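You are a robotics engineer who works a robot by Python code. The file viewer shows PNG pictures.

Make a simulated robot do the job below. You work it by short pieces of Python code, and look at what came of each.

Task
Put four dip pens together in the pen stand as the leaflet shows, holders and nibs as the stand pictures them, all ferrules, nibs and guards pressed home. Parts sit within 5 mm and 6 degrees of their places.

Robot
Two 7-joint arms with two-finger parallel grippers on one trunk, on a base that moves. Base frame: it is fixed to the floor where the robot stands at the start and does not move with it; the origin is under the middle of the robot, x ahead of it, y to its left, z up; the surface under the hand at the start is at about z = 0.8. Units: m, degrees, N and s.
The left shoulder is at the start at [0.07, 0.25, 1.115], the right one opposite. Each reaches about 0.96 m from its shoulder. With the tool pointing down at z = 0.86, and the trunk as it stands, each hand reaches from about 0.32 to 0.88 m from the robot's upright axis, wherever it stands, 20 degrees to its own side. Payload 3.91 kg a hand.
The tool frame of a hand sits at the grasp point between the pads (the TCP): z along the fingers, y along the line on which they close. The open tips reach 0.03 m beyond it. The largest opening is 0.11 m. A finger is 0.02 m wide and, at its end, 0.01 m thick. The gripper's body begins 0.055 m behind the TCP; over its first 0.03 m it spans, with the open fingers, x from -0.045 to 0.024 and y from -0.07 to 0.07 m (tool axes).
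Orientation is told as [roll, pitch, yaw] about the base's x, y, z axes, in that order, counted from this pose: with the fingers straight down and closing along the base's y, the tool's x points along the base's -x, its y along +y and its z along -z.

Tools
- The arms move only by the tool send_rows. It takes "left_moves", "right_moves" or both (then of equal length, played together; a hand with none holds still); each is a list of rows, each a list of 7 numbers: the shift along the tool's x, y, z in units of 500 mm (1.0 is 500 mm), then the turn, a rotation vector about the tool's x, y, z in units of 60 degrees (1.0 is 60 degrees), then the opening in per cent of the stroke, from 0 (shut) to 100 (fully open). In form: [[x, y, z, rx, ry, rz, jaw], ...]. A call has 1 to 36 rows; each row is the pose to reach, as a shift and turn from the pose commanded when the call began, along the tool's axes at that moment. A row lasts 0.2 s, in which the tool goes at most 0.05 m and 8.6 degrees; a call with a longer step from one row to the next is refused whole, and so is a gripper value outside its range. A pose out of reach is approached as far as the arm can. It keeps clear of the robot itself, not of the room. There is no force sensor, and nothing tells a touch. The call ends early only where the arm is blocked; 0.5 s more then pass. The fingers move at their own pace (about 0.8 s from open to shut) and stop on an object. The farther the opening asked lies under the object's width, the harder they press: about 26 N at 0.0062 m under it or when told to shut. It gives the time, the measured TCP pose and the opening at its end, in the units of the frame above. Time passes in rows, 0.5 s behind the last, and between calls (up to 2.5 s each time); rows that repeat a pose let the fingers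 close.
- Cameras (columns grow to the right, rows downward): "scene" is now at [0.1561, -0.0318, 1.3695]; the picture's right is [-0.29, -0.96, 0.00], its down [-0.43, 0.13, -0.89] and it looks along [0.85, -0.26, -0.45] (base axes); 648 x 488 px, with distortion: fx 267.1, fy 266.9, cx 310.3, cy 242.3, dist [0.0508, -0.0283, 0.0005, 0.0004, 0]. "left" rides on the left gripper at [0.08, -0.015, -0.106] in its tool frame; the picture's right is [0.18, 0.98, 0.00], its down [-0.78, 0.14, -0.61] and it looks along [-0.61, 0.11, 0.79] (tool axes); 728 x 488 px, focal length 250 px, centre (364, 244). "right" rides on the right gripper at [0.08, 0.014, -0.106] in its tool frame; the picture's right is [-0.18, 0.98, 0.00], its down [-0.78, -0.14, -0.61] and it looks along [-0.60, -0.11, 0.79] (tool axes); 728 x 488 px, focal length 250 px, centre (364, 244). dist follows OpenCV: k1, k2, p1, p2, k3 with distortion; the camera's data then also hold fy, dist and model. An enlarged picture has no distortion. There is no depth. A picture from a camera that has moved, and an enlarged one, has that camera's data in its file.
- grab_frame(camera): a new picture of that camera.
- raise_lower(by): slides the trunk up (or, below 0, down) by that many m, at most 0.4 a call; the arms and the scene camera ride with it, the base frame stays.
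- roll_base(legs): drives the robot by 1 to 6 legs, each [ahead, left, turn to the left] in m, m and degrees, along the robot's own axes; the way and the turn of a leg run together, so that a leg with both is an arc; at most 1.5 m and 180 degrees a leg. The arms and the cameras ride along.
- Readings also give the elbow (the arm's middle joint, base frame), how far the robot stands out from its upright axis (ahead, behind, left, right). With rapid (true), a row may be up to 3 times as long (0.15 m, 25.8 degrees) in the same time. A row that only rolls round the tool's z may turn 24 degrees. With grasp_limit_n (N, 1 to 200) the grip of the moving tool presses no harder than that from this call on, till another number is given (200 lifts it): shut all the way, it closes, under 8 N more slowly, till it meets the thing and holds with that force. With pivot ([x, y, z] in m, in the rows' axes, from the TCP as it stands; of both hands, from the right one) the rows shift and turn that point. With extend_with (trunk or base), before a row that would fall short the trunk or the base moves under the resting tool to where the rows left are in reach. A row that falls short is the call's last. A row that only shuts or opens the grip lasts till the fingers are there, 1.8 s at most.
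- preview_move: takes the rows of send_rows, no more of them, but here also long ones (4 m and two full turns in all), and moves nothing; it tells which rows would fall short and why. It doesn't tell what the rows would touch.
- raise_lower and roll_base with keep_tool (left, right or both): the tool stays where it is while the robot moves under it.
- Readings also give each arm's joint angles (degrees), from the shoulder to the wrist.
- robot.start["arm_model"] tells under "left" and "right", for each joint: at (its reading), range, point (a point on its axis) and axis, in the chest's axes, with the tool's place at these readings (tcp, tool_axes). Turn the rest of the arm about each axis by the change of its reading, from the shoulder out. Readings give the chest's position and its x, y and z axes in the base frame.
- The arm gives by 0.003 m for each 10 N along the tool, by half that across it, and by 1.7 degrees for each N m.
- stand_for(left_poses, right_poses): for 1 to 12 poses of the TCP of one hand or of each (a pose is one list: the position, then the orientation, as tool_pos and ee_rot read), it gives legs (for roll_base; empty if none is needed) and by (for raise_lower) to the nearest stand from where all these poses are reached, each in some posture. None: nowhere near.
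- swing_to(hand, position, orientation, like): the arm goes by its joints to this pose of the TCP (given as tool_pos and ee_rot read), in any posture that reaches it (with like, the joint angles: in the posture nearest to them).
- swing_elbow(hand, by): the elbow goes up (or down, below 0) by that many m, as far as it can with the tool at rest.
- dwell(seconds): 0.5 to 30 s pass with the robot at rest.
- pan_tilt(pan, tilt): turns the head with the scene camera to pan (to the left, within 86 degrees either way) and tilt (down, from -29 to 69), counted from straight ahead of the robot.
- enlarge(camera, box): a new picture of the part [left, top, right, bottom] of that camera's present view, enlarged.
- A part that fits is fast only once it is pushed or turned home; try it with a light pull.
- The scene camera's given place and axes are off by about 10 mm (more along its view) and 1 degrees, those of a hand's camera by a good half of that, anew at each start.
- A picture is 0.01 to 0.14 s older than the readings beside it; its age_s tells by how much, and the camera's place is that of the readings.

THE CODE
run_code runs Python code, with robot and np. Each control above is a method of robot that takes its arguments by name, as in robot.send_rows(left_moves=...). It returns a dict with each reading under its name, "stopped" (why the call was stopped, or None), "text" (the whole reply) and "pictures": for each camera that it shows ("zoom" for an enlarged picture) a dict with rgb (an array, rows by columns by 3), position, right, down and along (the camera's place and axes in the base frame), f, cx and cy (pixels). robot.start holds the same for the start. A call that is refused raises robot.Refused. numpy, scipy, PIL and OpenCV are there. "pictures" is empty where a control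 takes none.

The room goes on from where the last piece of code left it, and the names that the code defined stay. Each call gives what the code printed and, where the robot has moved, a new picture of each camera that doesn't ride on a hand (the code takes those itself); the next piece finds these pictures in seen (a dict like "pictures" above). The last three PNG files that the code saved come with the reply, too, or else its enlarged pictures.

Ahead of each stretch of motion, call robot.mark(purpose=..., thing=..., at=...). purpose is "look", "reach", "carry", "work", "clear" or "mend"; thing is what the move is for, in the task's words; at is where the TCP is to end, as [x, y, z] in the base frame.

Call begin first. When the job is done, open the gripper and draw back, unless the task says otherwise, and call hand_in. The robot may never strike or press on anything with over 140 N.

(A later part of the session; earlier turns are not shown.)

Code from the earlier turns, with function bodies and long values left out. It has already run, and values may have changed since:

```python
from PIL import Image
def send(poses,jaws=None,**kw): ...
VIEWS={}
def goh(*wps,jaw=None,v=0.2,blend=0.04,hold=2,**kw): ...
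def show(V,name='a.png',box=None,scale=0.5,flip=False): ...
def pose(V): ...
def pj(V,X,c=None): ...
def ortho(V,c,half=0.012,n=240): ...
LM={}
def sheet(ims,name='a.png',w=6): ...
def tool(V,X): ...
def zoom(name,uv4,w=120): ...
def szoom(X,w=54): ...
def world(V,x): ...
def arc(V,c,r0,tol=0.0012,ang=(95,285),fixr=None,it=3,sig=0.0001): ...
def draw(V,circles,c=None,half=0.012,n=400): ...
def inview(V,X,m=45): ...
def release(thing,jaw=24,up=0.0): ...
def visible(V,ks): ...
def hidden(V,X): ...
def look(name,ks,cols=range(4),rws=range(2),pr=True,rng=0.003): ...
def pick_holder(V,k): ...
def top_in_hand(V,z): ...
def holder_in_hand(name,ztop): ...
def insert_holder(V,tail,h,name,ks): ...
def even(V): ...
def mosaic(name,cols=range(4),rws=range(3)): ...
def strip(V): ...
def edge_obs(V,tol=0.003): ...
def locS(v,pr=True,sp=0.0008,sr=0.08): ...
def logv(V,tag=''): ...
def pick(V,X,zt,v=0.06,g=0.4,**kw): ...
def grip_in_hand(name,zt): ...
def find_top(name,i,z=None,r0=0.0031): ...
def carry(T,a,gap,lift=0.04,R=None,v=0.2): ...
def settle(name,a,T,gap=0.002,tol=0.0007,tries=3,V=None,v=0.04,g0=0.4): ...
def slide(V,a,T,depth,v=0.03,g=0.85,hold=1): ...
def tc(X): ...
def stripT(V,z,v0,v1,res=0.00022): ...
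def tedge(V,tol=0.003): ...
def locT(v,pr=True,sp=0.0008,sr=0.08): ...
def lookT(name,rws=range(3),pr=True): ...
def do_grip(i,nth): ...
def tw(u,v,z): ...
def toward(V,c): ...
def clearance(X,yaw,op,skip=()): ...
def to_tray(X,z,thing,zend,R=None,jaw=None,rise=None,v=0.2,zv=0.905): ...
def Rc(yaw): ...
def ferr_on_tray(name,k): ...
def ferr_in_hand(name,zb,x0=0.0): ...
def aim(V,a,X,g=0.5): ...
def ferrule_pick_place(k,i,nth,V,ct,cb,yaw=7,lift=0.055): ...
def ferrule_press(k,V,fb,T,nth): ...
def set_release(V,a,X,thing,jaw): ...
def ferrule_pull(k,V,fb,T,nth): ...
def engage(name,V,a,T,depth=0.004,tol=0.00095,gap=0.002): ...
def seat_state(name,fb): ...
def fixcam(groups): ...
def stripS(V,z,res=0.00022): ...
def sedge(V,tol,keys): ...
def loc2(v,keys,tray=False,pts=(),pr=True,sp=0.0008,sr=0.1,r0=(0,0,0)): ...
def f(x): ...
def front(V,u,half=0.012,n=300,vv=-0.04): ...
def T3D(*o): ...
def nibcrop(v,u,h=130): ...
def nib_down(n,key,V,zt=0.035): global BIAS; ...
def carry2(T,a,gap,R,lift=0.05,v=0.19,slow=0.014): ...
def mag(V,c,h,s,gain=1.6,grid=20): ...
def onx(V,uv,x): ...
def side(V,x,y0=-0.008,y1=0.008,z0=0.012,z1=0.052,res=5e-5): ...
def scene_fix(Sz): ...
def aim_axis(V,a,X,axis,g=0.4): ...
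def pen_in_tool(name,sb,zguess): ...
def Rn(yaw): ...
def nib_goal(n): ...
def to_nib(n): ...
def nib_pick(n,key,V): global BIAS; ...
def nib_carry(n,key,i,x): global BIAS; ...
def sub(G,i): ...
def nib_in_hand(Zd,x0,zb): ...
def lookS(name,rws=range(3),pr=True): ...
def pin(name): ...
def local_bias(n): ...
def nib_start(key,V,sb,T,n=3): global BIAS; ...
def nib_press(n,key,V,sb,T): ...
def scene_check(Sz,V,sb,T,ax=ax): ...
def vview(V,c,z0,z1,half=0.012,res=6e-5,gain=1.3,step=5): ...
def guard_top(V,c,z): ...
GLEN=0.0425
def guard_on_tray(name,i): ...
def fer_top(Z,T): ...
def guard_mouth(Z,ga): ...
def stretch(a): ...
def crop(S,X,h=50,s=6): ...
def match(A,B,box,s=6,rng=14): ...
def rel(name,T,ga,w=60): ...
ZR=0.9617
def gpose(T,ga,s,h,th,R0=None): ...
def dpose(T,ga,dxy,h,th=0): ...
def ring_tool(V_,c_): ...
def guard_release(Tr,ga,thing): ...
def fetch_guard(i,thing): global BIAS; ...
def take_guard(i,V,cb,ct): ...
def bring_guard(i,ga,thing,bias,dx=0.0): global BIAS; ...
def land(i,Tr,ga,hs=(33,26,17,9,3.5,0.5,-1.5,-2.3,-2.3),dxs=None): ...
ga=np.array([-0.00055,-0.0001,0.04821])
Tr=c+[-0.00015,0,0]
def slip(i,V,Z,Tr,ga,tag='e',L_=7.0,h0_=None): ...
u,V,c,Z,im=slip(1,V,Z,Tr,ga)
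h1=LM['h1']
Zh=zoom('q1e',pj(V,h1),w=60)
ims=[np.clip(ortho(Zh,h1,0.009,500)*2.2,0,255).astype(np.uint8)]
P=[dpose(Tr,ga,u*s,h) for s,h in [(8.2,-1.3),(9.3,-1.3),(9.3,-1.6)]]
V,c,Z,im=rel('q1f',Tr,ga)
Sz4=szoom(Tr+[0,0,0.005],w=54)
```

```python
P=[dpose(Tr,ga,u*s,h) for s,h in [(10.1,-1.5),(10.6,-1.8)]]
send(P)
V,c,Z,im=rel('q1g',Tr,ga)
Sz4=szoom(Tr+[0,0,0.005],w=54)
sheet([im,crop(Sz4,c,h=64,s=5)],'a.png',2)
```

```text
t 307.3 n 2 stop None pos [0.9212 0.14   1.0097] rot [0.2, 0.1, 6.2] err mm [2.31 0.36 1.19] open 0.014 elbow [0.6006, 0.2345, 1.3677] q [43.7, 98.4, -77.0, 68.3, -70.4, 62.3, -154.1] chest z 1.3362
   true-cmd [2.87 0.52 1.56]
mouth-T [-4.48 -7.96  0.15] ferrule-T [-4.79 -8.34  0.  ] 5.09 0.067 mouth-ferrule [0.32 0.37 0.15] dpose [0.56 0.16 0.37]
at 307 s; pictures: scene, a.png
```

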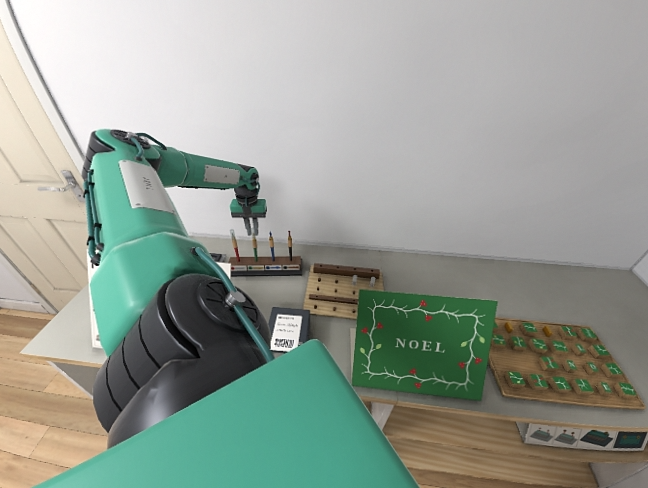

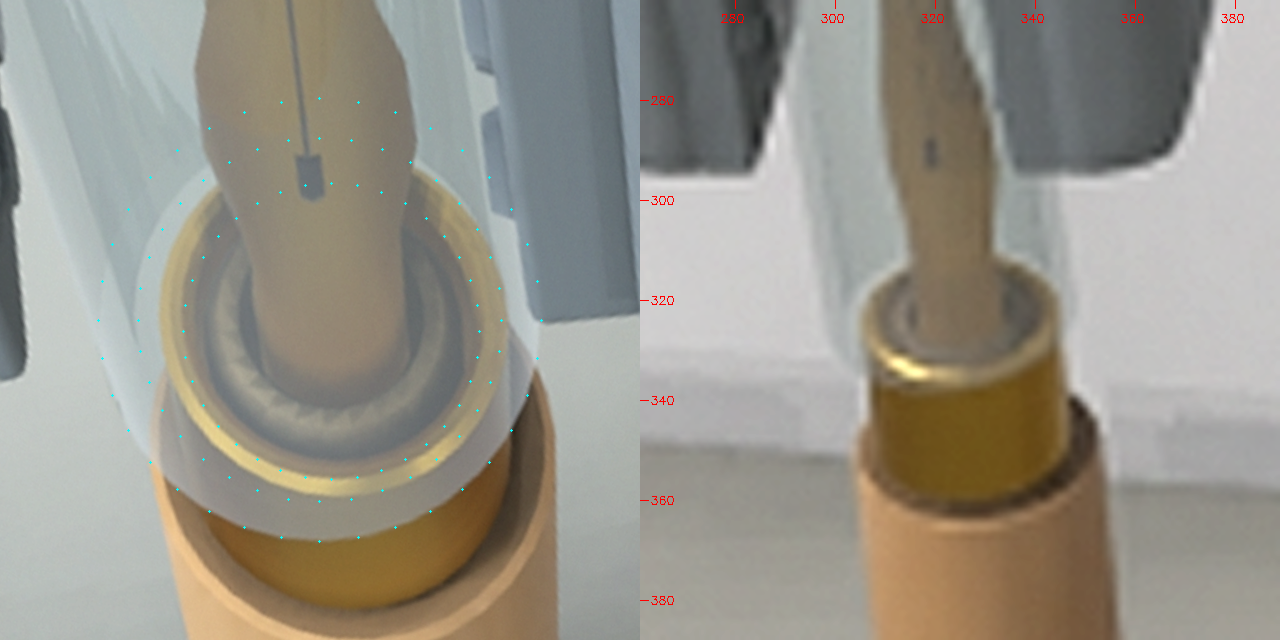

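```python
P=[dpose(Tr,ga,u*s,h) for s,h in [(10.9,-0.9),(11.1,-0.9),(11.1,-1.6),(10.8,-2.4)]]
send(P)
V,c,Z,im=rel('q1h',Tr,ga)
Sz4=szoom(Tr+[0,0,0.005],w=54)
sheet([im,crop(Sz4,c,h=64,s=5)],'a.png',2)
```

```text
t 308.2 n 4 stop None pos [0.9198 0.1398 1.0098] rot [0.2, 0.0, 6.2] err mm [1.01 0.33 1.89] open 0.014 elbow [0.6004, 0.2369, 1.3657] q [43.6, 98.4, -77.0, 68.6, -70.5, 62.2, -153.9] chest z 1.3362
   true-cmd [ 2.07 -0.04  2.06]
mouth-T [-5.3  -8.69  0.06] ferrule-T [-5.48 -8.74  0.  ] 5.09 0.086 mouth-ferrule [0.18 0.05 0.06] dpose [ 1.05 -0.37  0.17]
at 308 s; pictures: scene, a.png
```

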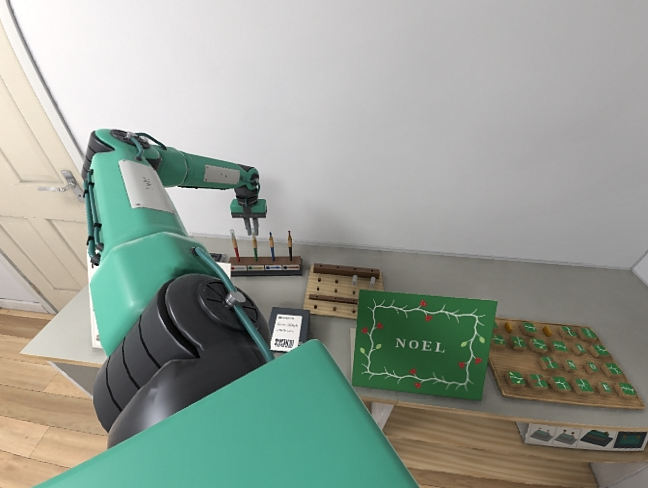

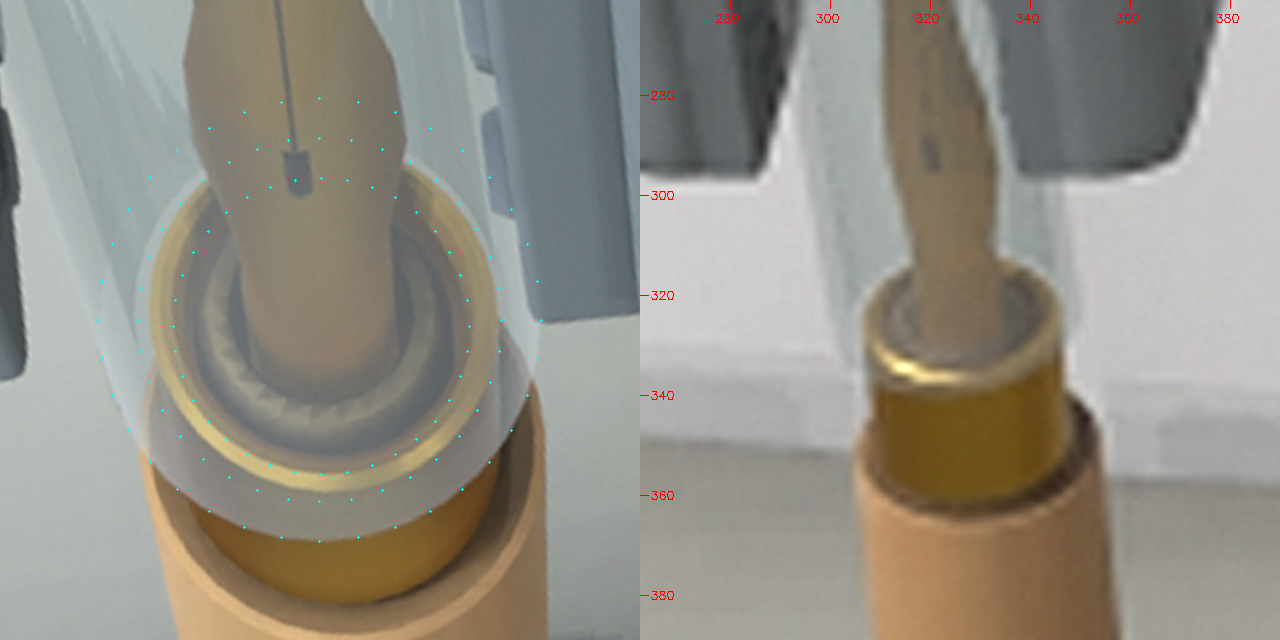

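```python
P=[dpose(Tr,ga,u*s,h) for s,h in [(9,-2.5),(6.5,-2.7),(4,-2.9),(1.5,-3.2),(0,-3.5),(0,-3.5)]]
send(P)
V,c,Z,im=rel('q1i',Tr,ga)
Sz4=szoom(Tr+[0,0,0.005],w=54)
sheet([im,crop(Sz4,c,h=64,s=5)],'a.png',2)
```

```text
t 309.5 n 6 stop None pos [0.9259 0.1482 1.0066] rot [0.0, 0.2, 6.0] err mm [ 1.49 -0.49 -0.21] open 0.014 elbow [0.6025, 0.2302, 1.365] q [43.4, 97.7, -77.4, 66.0, -69.2, 62.3, -156.2] chest z 1.3362
   true-cmd [ 2.96 -0.74 -0.51]
mouth-T [ 1.07 -0.4  -3.62] ferrule-T [ 0.42 -0.12  0.  ] 5.14 0.058 mouth-ferrule [ 0.66 -0.28 -3.62] dpose [ 1.47 -0.25 -0.3 ]
at 310 s; pictures: scene, a.png
```

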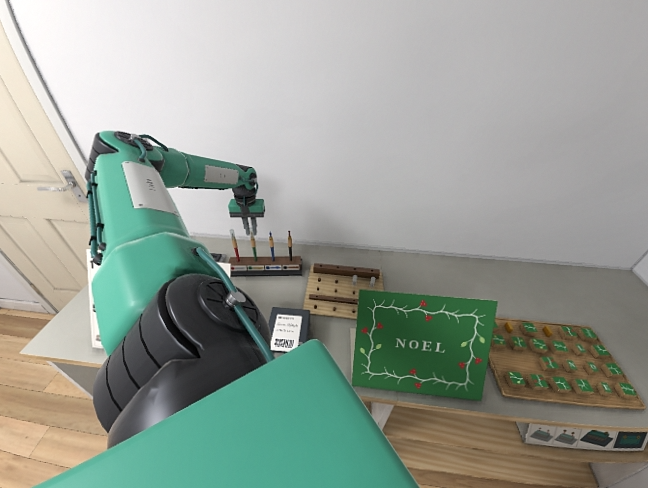

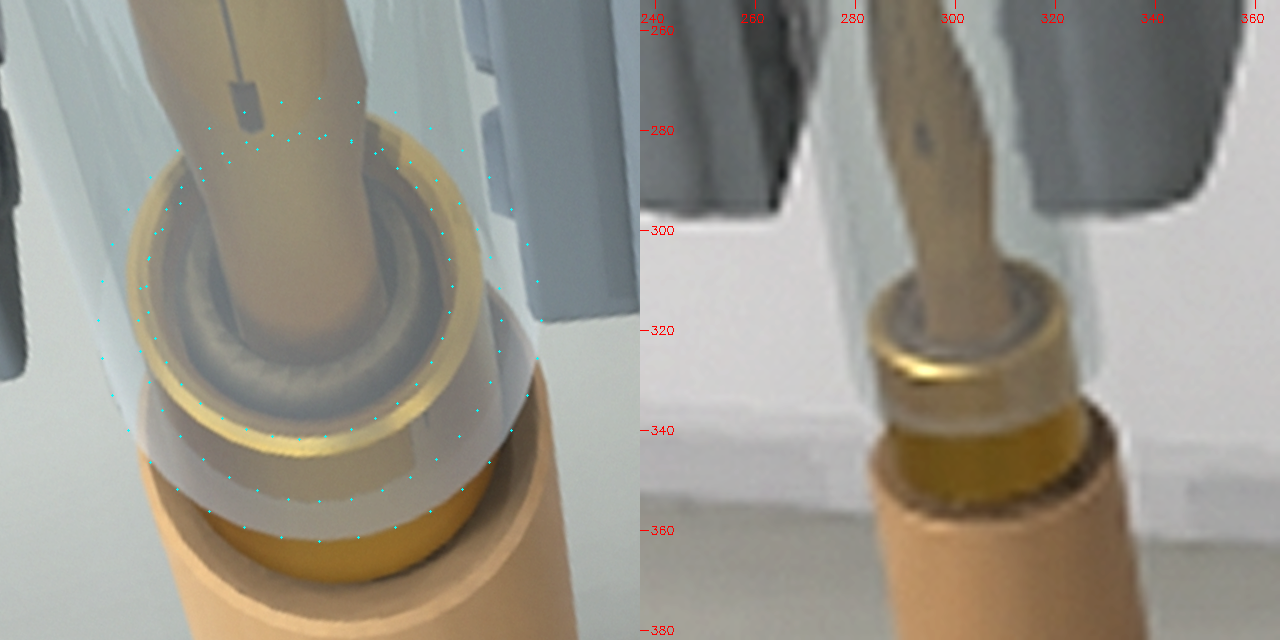

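```python
def guard_press(i,Tr,ga,name,start=(-7,-10.5,-13.5,-16,-17,-17)):
    P=[dpose(Tr,ga,(0,0),h) for h in start]
    robot.mark(purpose='work',thing='press the guard home on the %s pen'%name,at=[float(Tr[0]),float(Tr[1]),0.9995])
    send(P);ims=[]
    for k in range(2):
        n='q%dp%d'%(i,k);V=lookS(n);logv(V);Xm=world(V,ga);print('mouth-Tr',((Xm-Tr)*1000).round(2))
        Z=zoom(n,pj(V,Xm),w=60);ims.append(draw(Z,[(Xm,0.0076)],half=0.011,n=480))
        if k==0:
            ims.append(crop(szoom(Tr+[0,0,0.005],w=54),Tr,h=60,s=4))
            if Xm[2]-ZR>-0.0096: break
            robot.mark(purpose='work',thing='light pull on the guard',at=[float(Tr[0]),float(Tr[1]),1.0025])
            goh(dpose(Tr,ga,(0,0),-7.5),v=0.025,hold=0)
    sheet(ims,'a.png',3);return V
BIAS=(0.0020,-0.0004,-0.0004)
V=guard_press(1,Tr,ga,'green')
```

```text
t 310.8 n 6 stop None pos [0.9267 0.1493 0.9993] rot [0.0, 0.0, 6.1] err mm [2.59 0.61 5.99] open 0.014 elbow [0.6084, 0.2295, 1.3606] q [42.9, 97.0, -78.0, 65.3, -68.7, 61.3, -156.6] chest z 1.3365
q1p0 dpose [-0.01 -0.4   0.27 -0.03  0.03 -0.02] {'back': (0.05, 47), 'left': (-0.01, 24), 'right': (-0.05, 22), 'label': (0.03, 58)}
   true-cmd [2.58 0.21 6.26]
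mouth-Tr [  0.56   0.58 -10.34]
t 311.9 n 3 stop None pos [0.9262 0.1466 1.0017] rot [0.1, 0.2, 6.0] err mm [ 2.09 -2.09 -1.11] open 0.014 elbow [0.6055, 0.2321, 1.3615] q [43.0, 97.5, -77.7, 66.0, -68.9, 61.6, -156.3] chest z 1.3368
q1p1 dpose [ 0.17  1.02 -0.35  0.01  0.05  0.02] {'back': (0.07, 48), 'left': (-0.01, 24), 'right': (-0.04, 20), 'label': (0.04, 58)}
   true-cmd [ 2.26 -1.07 -1.46]
mouth-Tr [ 0.05 -0.6  -8.57]
at 312 s; pictures: scene, a.png
```

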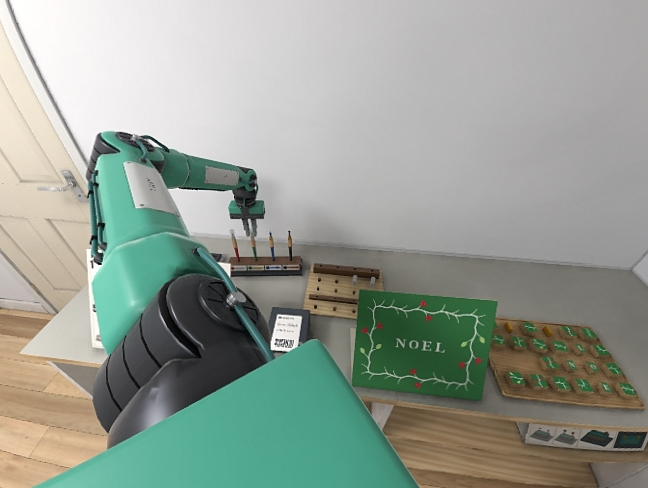

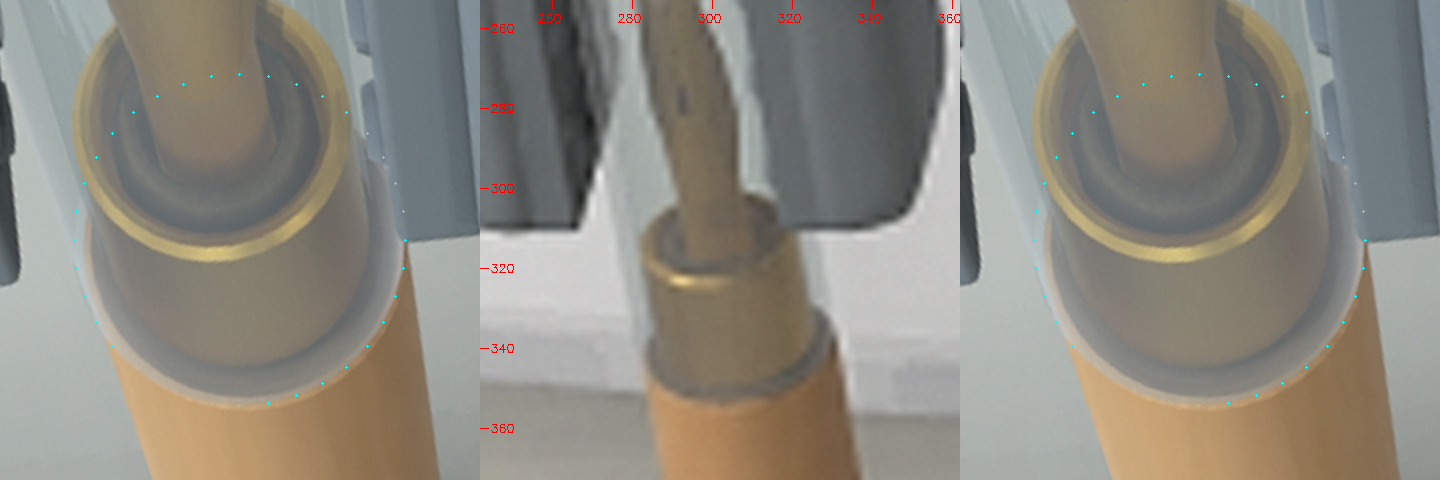

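```python
BIAS=(0.0022,-0.0004,-0.0005)
guard_release(Tr,ga,'guard on the green pen')
V,cb,ct,Z=fetch_guard(2,'third guard')
Image.fromarray(draw(Z,[(cb,0.0076),(ct,0.0076)],c=(cb+ct)/2,half=0.022,n=500)).save('a.png')
```

```text
t 312.7 n 3 stop None pos [0.9263 0.149  1.0005] rot [0.1, 0.2, 6.0] err mm [2.39 0.31 0.49] open 0.0289 elbow [0.6032, 0.2323, 1.3638] q [42.9, 97.3, -77.8, 65.7, -68.7, 61.5, -156.5] chest z 1.3368
t 316.6 n 19 stop None pos [ 0.8736 -0.2353  0.8959] rot [0.1, 0.2, 6.0] err mm [ 1.3  -1.86  0.9 ] open 0.0289 elbow [0.6694, 0.0502, 1.2085] q [49.7, 61.7, -66.1, 67.1, -102.1, 71.7, -116.7] chest z 1.3359
q2a dpose [-1.23  0.76  0.18 -0.01 -0.05 -0.19] {'nb': (0.04, 49), 'nf': (0.04, 24), 'nl': (0.01, 11), 'hf': (0.04, 23), 'tl': (0.0, 30), 'tr': (0.13, 12), 'tf': (0.01, 6)}
   true-cmd [ 0.07 -1.1   1.08]
base [-0.15  0.04  0.  ] 0.001 top [-0.25 -0.02 42.5 ] 0.025 in tool [-0.61 -0.03 45.28]
at 317 s; pictures: scene, a.png
```

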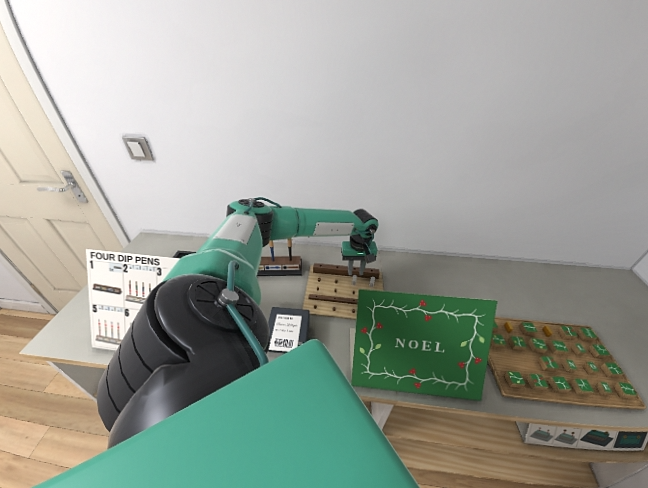

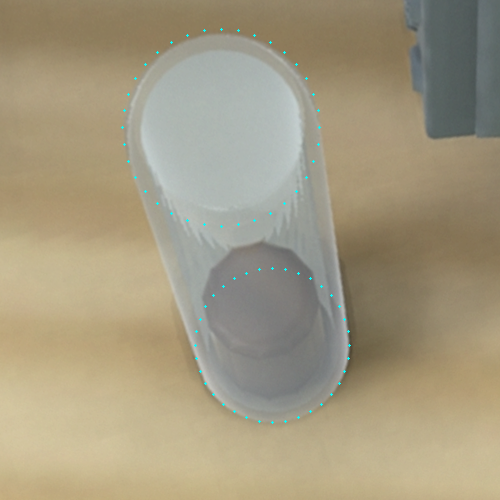

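```python
BIAS=(0.0002,-0.0008,0.0002)
ga=take_guard(2,V,cb,ct)
V,T,c,Z=bring_guard(2,ga,'guard to the blue pen',(0.0020,-0.0004,-0.0005))
show(V,'b.png',box=(600,300,2600,1200),scale=0.7)
```

```text
t 318.4 n 7 stop None pos [ 0.8731 -0.234   0.8568] rot [0.1, 0.3, 6.0] err mm [ 0.32 -0.49  0.55] open 0.0143 elbow [0.6625, 0.0412, 1.194] q [47.7, 58.6, -66.7, 62.3, -102.3, 68.3, -118.5] chest z 1.3359
q2b dpose [-1.24 -1.42  0.38 -0.01 -0.01 -0.19] {'nb': (0.03, 47), 'nf': (0.04, 26), 'nl': (-0.05, 14), 'hf': (-0.02, 12), 'tl': (0.0, 27), 'tr': (-0.06, 17)}
   true-cmd [-0.91 -1.91  0.93]
bottom in tool [-1.44  0.17 48.87] 0.008148936260830464
t 322.1 n 18 stop None pos [0.9334 0.0811 1.0487] rot [0.0, 0.1, 6.0] err mm [ 1.96 -0.14  0.63] open 0.0143 elbow [0.6128, 0.2288, 1.3562] q [43.9, 96.5, -66.0, 70.9, -77.8, 71.0, -146.7] chest z 1.3316
q2c dpose [-0.45 -0.19 -1.39  0.02  0.09  0.  ] {'back': (0.1, 45), 'left': (-0.04, 20), 'right': (-0.02, 24), 'label': (0.05, 58)}
   true-cmd [ 1.52 -0.33 -0.76]
offset [-0.65  0.07 36.73]
ferrule [-0.26  0.08  0.  ] 0.005157465350502265 0.09766093042549577
mouth far-inner [-1.7   0.17 48.87] 0.002 near-outer [-1.41  0.1  48.87] 0.036
at 322 s; pictures: scene, a.png, b.png
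```

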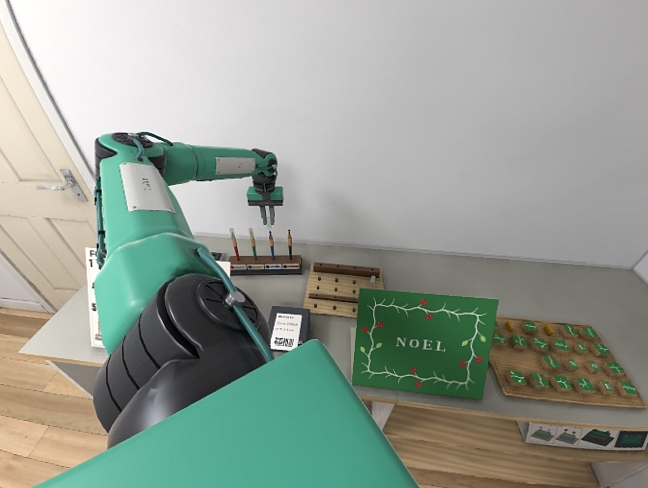

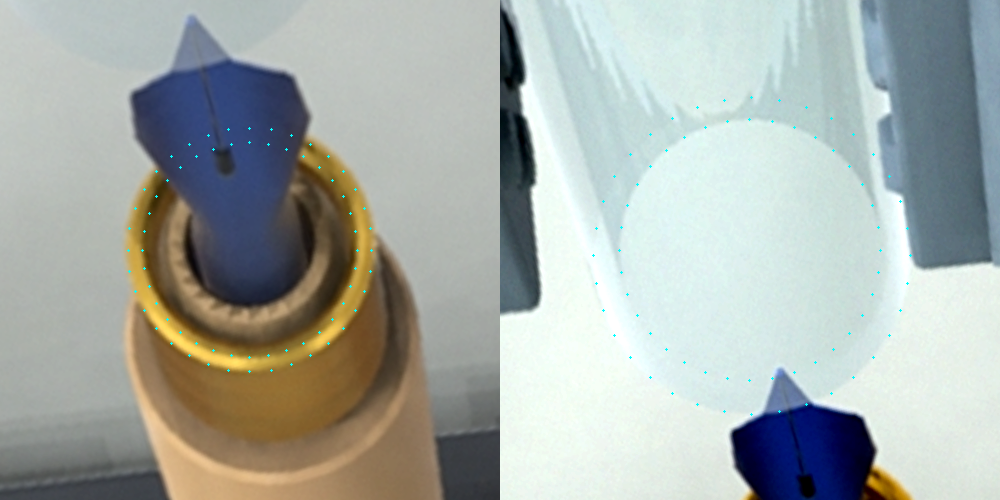

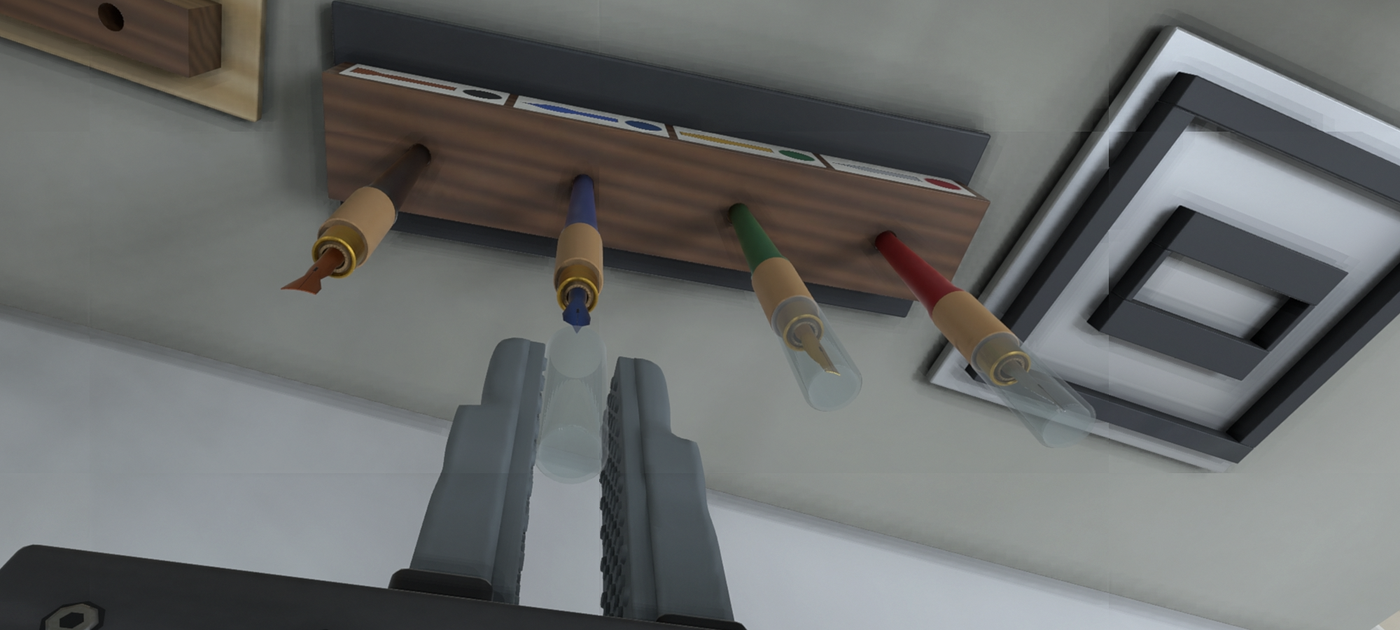

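```python
def guard_tilt(name,ga):
    V=VIEWS[name];Xt=world(V,ga-[0,0,GLEN]);Z=zoom(name,pj(V,Xt),w=70);a=toward(Z,Xt)
    ct,rt,e=arc(Z,Xt,0.0076,tol=0.0012,ang=(a+115,a+245),fixr=0.0076)
    t=tool(Z,ct);print('top in tool',(t*1000).round(2),round(e,3),'tilt deg',np.degrees((t-ga)[:2]/GLEN).round(2))
    return np.degrees((t-ga)[:2]/GLEN),stretch(draw(Z,[(ct,0.0076)],half=0.011,n=640))
ga=np.array([-0.00152,0.00012,0.04887]);Tr=c+[-0.00015,0,0]
tl,im0=guard_tilt('q2c',ga)
if np.hypot(*tl)<1.6:
    BIAS=(0.0019,-0.0003,-0.0005)
    V,c,Z,im=land(2,Tr,ga,hs=(33,26,17,9,4,1.9,1.2,0.85,0.55,0.3,0.0,-0.35,-0.8,-1.5,-2.2,-2.2));sheet([im0,im],'a.png',2)
else: sheet([im0],'a.png',1)
```

```text
top in tool [-0.91 -0.11  6.37] 0.054 tilt deg [ 0.82 -0.31]
t 325.4 n 16 stop None pos [0.9334 0.0818 1.0109] rot [-0.2, 0.0, 6.0] err mm [2.34 0.71 2.03] open 0.0143 elbow [0.6164, 0.217, 1.3401] q [41.7, 94.2, -68.2, 68.7, -76.6, 66.7, -147.6] chest z 1.3308
   true-cmd [2.62 0.56 2.06]
mouth-T [0.7  0.71 0.36] ferrule-T [0.57 0.32 0.  ] 5.1 0.079 mouth-ferrule [0.12 0.39 0.36] dpose [ 0.29 -0.14  0.03]
at 325 s; pictures: scene, a.png
```

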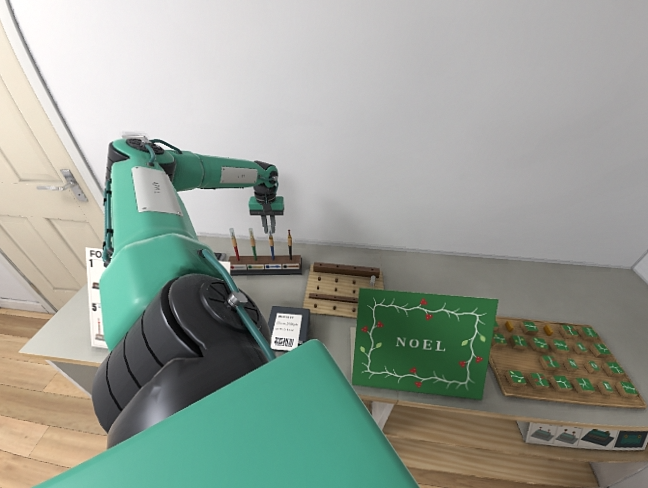

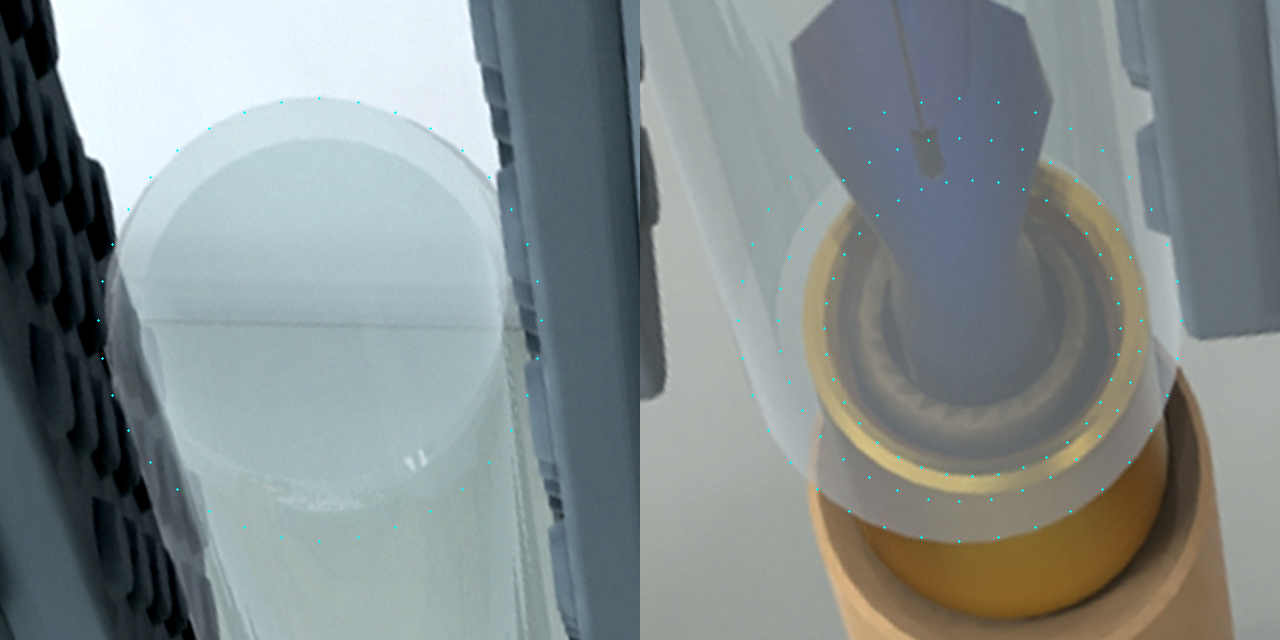

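```python
def slip(i,V,Z,Tr,ga,tag='e',L_=11.6):
    Xm=world(V,ga);c_,r,e=fer_top(Z,Xm);d=(Xm-c_)[:2]*1000;u=-d/np.linalg.norm(d)
    hc=(Xm[2]-ZR)*1000
    s0=(Xm-Tr)[:2]*1000;print('d',d.round(2),'u',u.round(2),'contact h',round(hc,2))
    P=[dpose(Tr,ga,s0+(u*L_-s0)*f,hc+h) for f,h in [(0.15,-2.3),(0.4,-2.1),(0.65,-1.9),(0.82,-1.6),(0.93,-1.4),(1,-1.3),(1,-1.5)]]
    robot.mark(purpose='work',thing='centre the guard on the ferrule',at=[float(x) for x in P[-1][0]])
    send(P)
    return (u,)+rel('q%d%s'%(i,tag),Tr,ga)
BIAS=(0.0020,-0.0002,-0.0005)
u,V,c,Z,im=slip(2,V,Z,Tr,ga)
Sz4=szoom(Tr+[0,0,0.005],w=54)
sheet([im,crop(Sz4,c,h=64,s=5)],'a.png',2)
```

```text
d [0.3  0.43] u [-0.58 -0.82] contact h 0.36
t 327.1 n 7 stop None pos [0.9254 0.0734 1.0104] rot [0.1, 0.0, 5.9] err mm [1.14 1.87 0.47] open 0.0143 elbow [0.6102, 0.2203, 1.3477] q [41.5, 94.7, -68.0, 71.4, -77.5, 66.2, -145.2] chest z 1.3307
   true-cmd [1.97 1.12 0.82]
mouth-T [-6.73 -8.08  0.17] ferrule-T [-6.95 -8.29  0.  ] 5.08 0.071 mouth-ferrule [0.21 0.21 0.17] dpose [ 0.83 -0.75  0.34]
at 327 s; pictures: scene, a.png
```

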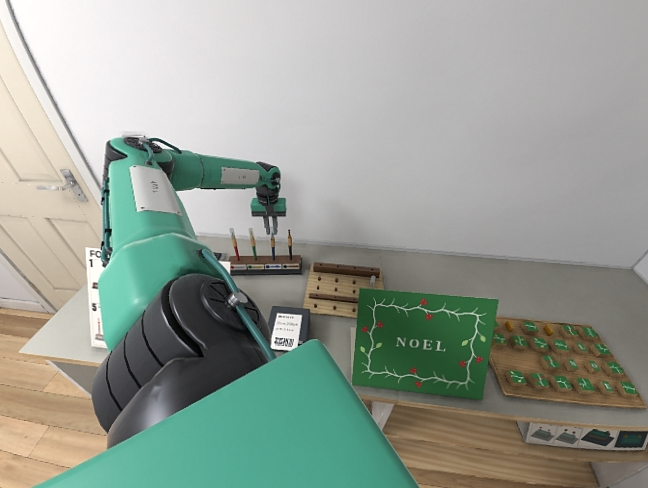

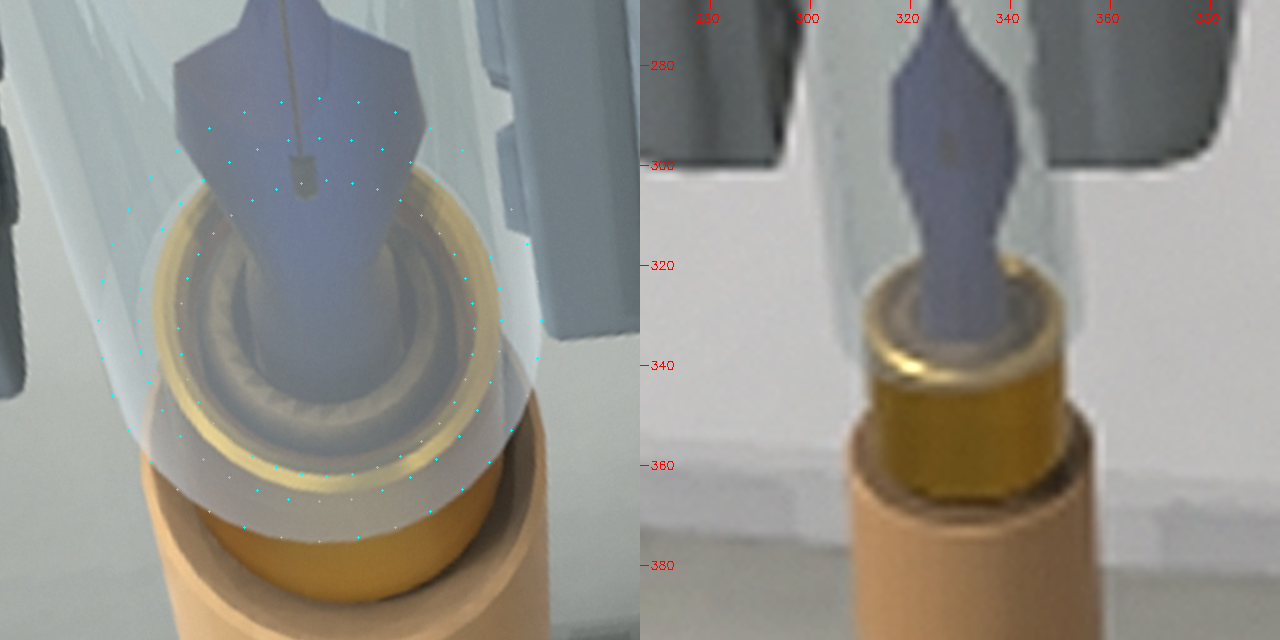

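```python
P=[dpose(Tr,ga,u*s,h) for s,h in [(10.8,-1.5),(9,-2.2),(6.5,-2.7),(4,-2.9),(1.5,-3.2),(0,-3.5),(0,-3.5)]]
send(P)
V,c,Z,im=rel('q2f',Tr,ga)
Sz4=szoom(Tr+[0,0,0.005],w=54)
sheet([im,crop(Sz4,c,h=64,s=5)],'a.png',2)
```

```text
t 328.6 n 7 stop None pos [0.9306 0.0792 1.0104] rot [-0.1, -0.2, 6.1] err mm [-0.36 -1.79  2.83] open 0.0143 elbow [0.6144, 0.2188, 1.3439] q [41.4, 94.3, -68.0, 69.3, -76.7, 66.3, -147.1] chest z 1.3308
   true-cmd [ 0.66 -1.61  3.04]
mouth-T [-1.2  -1.44  0.05] ferrule-T [-1.25 -1.54  0.  ] 5.11 0.085 mouth-ferrule [0.05 0.1  0.05] dpose [1.02 0.18 0.21]
at 329 s; pictures: scene, a.png
```

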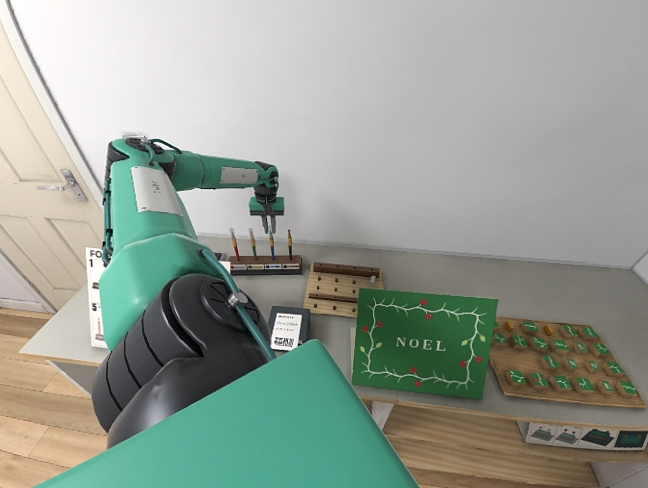

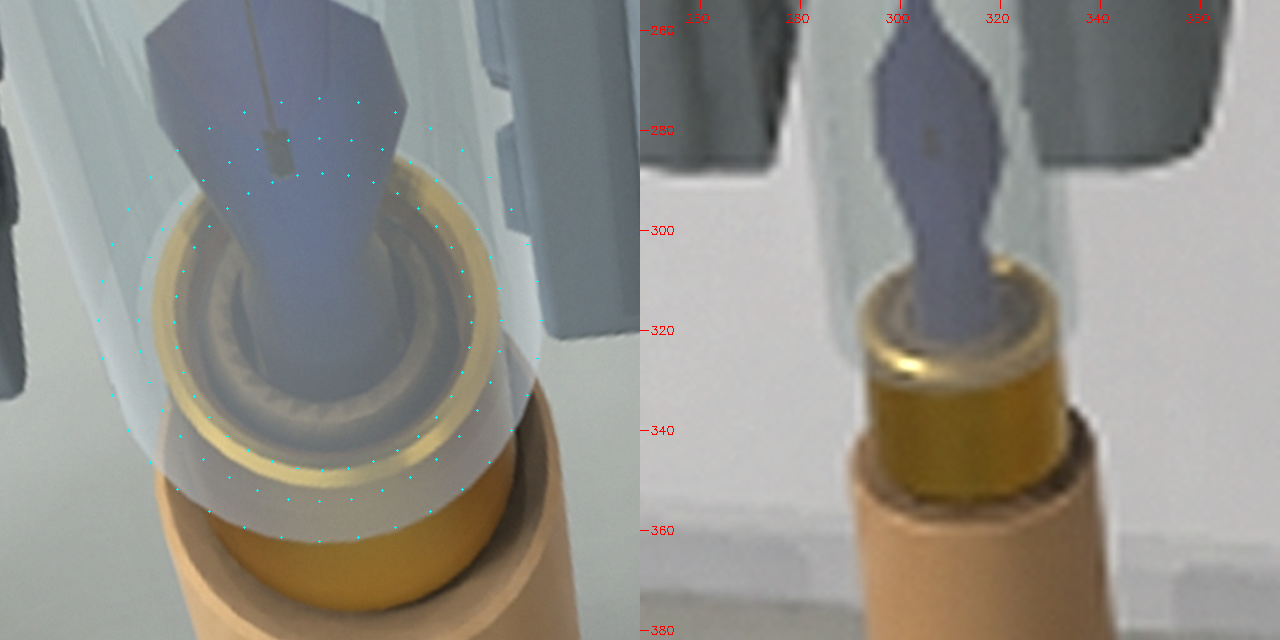

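```python
P=[dpose(Tr,ga,xy,h) for xy,h in [((0,0.8),-3.8),((0.5,1.5),-4.0),((1.1,2.1),-4.2),((1.1,2.1),-4.2)]]
send(P)
V,c,Z,im=rel('q2g',Tr,ga)
Sz4=szoom(Tr+[0,0,0.005],w=54)
sheet([im,crop(Sz4,c,h=64,s=5)],'a.png',2)
```

```text
t 329.5 n 4 stop None pos [0.9321 0.0834 1.011 ] rot [-0.1, -0.3, 6.0] err mm [0.04 0.31 4.13] open 0.0143 elbow [0.6176, 0.2204, 1.3454] q [41.3, 94.2, -68.0, 68.7, -76.4, 66.3, -147.7] chest z 1.3308
   true-cmd [ 1.09 -0.71  3.73]
mouth-T [0.42 1.5  0.04] ferrule-T [0.41 1.39 0.  ] 5.1 0.08 mouth-ferrule [0.01 0.11 0.04] dpose [ 1.06 -1.02 -0.4 ]
at 330 s; pictures: scene, a.png
```

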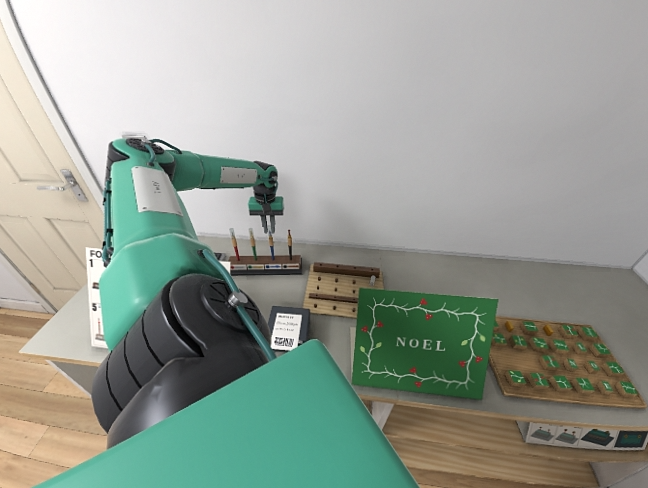

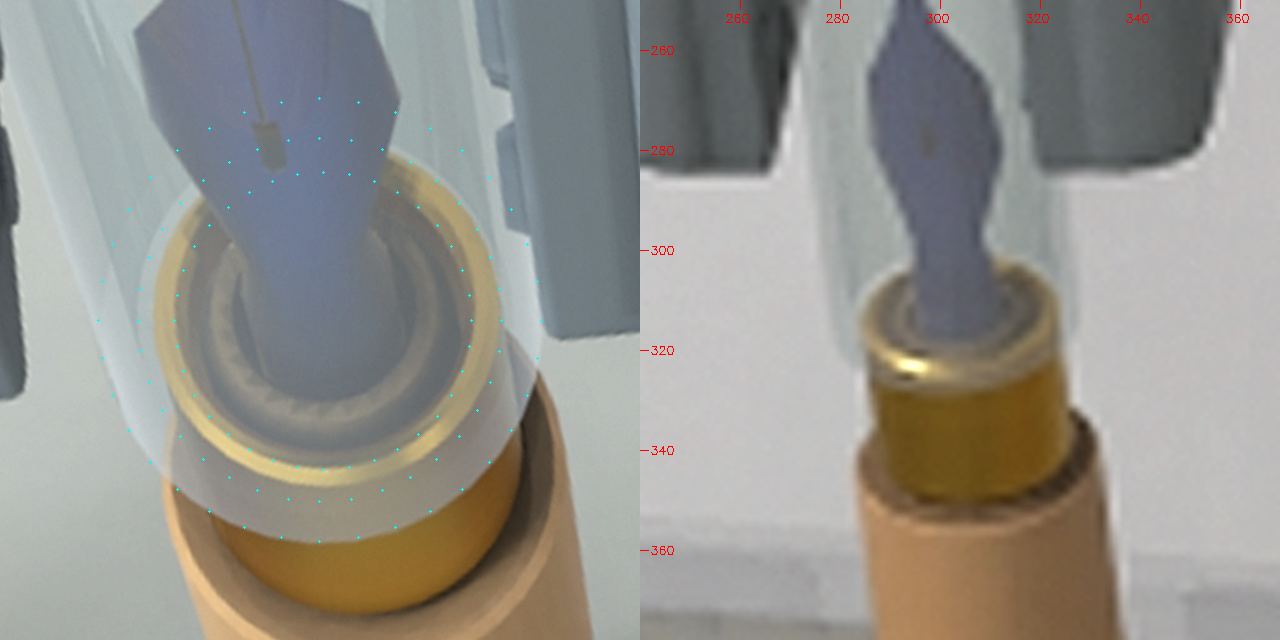

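```python
BIAS=(0.0016,-0.0003,-0.0005)
u=np.array([0.25,-0.97])
P=[dpose(Tr,ga,u*s,h) for s,h in [(0.5,-2.6),(3.5,-1.9),(6.8,-1.7),(9.5,-1.5),(11,-1.3),(11.8,-1.2),(12.1,-1.3),(12.1,-1.6)]]
robot.mark(purpose='mend',thing='centre the guard on the ferrule',at=[float(x) for x in P[-1][0]])
send(P)
V,c,Z,im=rel('q2h',Tr,ga)
Sz4=szoom(Tr+[0,0,0.005],w=54)
sheet([im,crop(Sz4,c,h=64,s=5)],'a.png',2)
```

```text
t 331.2 n 8 stop None pos [0.9354 0.0719 1.0105] rot [0.3, -0.1, 6.0] err mm [1.01 2.55 1.03] open 0.0143 elbow [0.6181, 0.2129, 1.3368] q [41.8, 93.1, -66.8, 68.7, -78.4, 67.9, -146.2] chest z 1.331
   true-cmd [0.99 2.03 1.16]
mouth-T [ 2.41 -9.12  0.06] ferrule-T [ 2.11 -8.86  0.  ] 4.99 0.068 mouth-ferrule [ 0.3  -0.25  0.06] dpose [-0.02 -0.52  0.13]
at 331 s; pictures: scene, a.png
```

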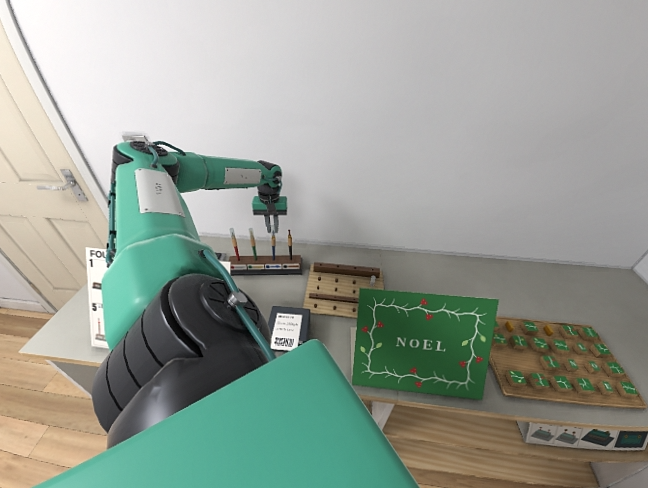

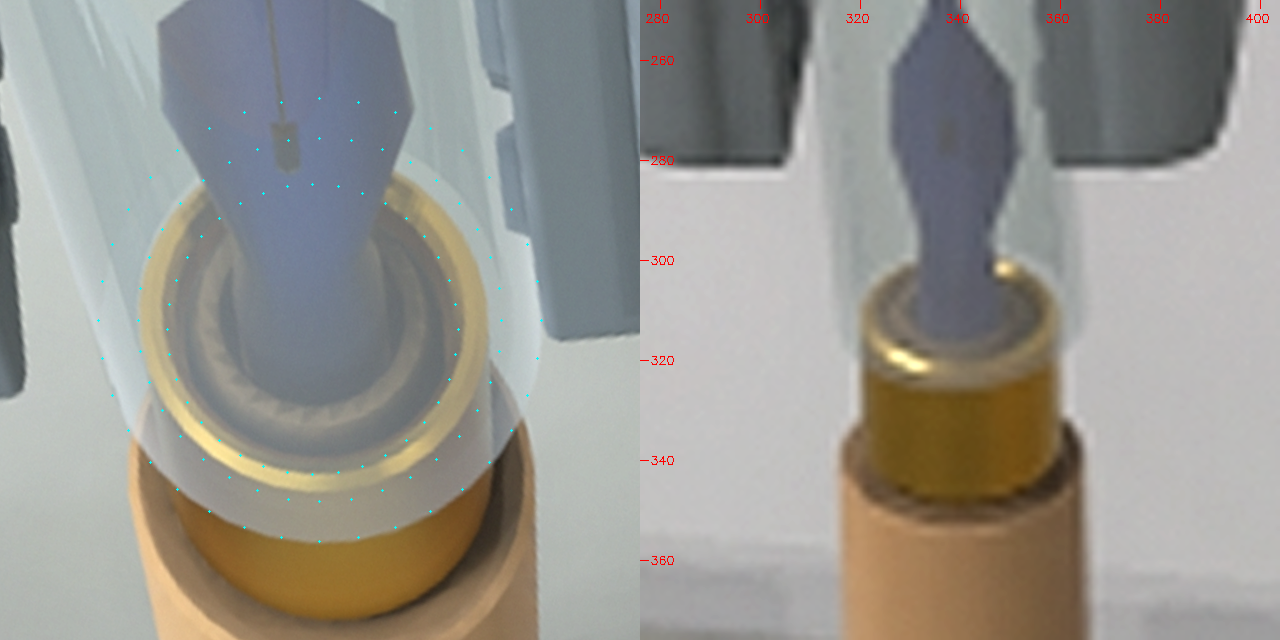

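```python
robot.mark(purpose='work',thing='press the guard home on the blue pen',at=[float(Tr[0]),float(Tr[1]),0.9995])
P=[dpose(Tr,ga,u*s,h) for s,h in [(10.3,-2.2),(8.3,-2.8),(6,-3.1),(3.5,-3.4),(1,-3.7),(-0.7,-4),(-0.7,-4)]]
send(P)
V,c,Z,im=rel('q2i',Tr,ga)
Sz4=szoom(Tr+[0,0,0.005],w=54)
sheet([im,crop(Sz4,c,h=64,s=5)],'a.png',2)
```

```text
t 332.8 n 7 stop None pos [0.931  0.0825 1.0072] rot [0.0, 0.1, 6.1] err mm [-0.19  0.73  0.13] open 0.0143 elbow [0.6163, 0.2192, 1.3466] q [40.9, 94.3, -68.0, 69.0, -76.3, 66.1, -147.6] chest z 1.331
   true-cmd [0.87 0.5  0.11]
mouth-T [-1.02  1.51 -3.4 ] ferrule-T [-1.19  1.25  0.  ] 5.12 0.053 mouth-ferrule [ 0.17  0.26 -3.4 ] dpose [ 1.06 -0.23 -0.02]
at 333 s; pictures: scene, a.png
```

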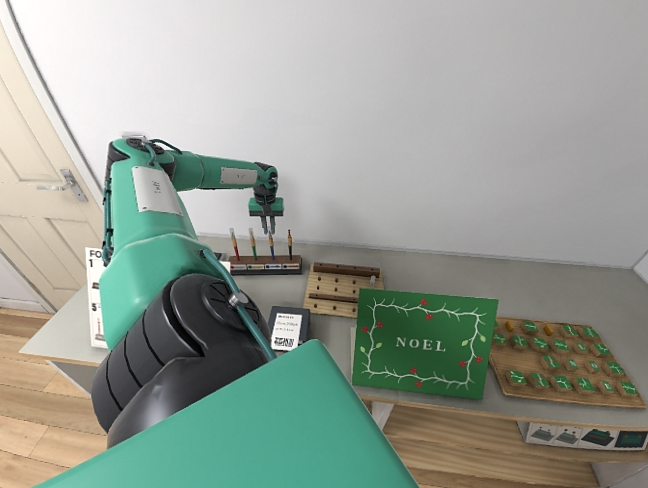

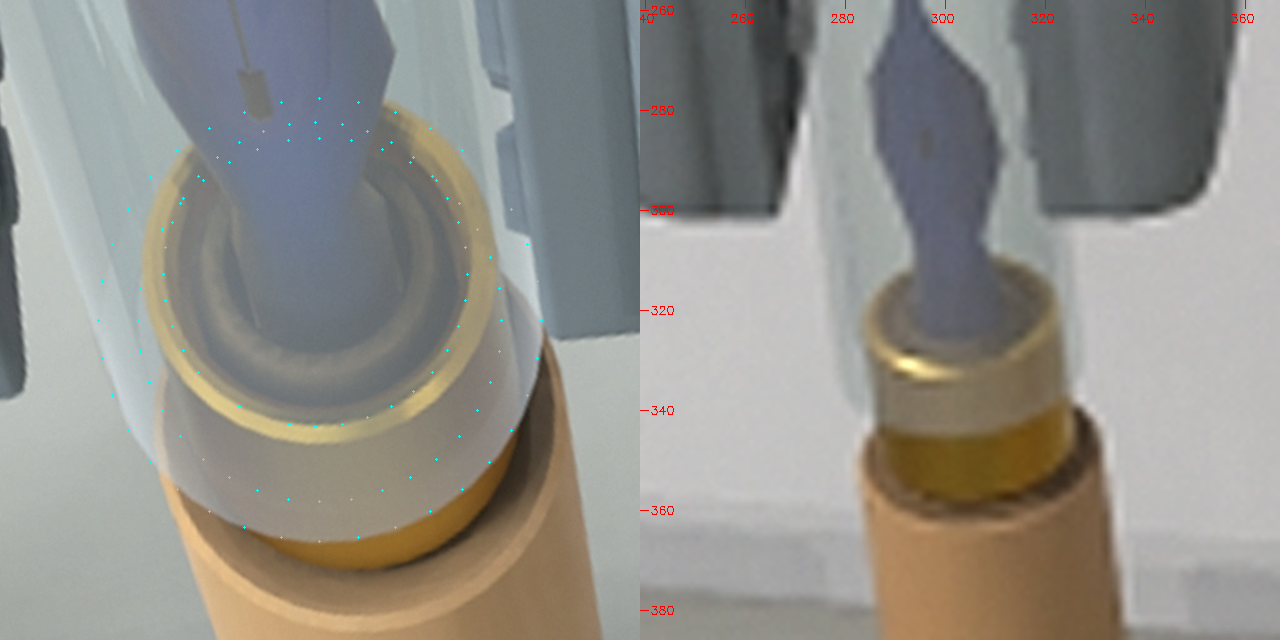

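```python
BIAS=(0.0013,-0.0002,-0.0004)
V=guard_press(2,Tr,ga,'blue')
```

```text
t 334.1 n 6 stop None pos [0.9321 0.0809 1.001 ] rot [0.0, -0.1, 6.1] err mm [ 0.44 -0.09  7.03] open 0.0143 elbow [0.6188, 0.219, 1.3389] q [40.5, 93.2, -68.1, 67.9, -76.4, 65.5, -147.8] chest z 1.3305
q2p0 dpose [ 1.2  -0.65 -0.84  0.    0.03 -0.04] {'back': (0.05, 48), 'left': (-0.04, 20), 'right': (-0.02, 24), 'label': (0.04, 58)}
   true-cmd [ 1.64 -0.74  6.19]
mouth-Tr [  0.4   -0.53 -10.41]
t 335.2 n 3 stop None pos [0.9336 0.0802 1.0036] rot [0.0, 0.1, 6.1] err mm [ 1.94 -0.79  0.13] open 0.0142 elbow [0.621, 0.213, 1.3406] q [40.6, 93.6, -67.7, 68.3, -76.6, 66.1, -147.6] chest z 1.3321
q2p1 dpose [ 0.59 -0.26 -0.47  0.03  0.05 -0.09] {'back': (0.06, 48), 'left': (-0.04, 22), 'right': (-0.03, 24), 'label': (0.04, 58)}
   true-cmd [ 2.53 -1.05 -0.34]
mouth-Tr [ 1.1  -0.84 -7.45]
at 335 s; pictures: scene, a.png
```

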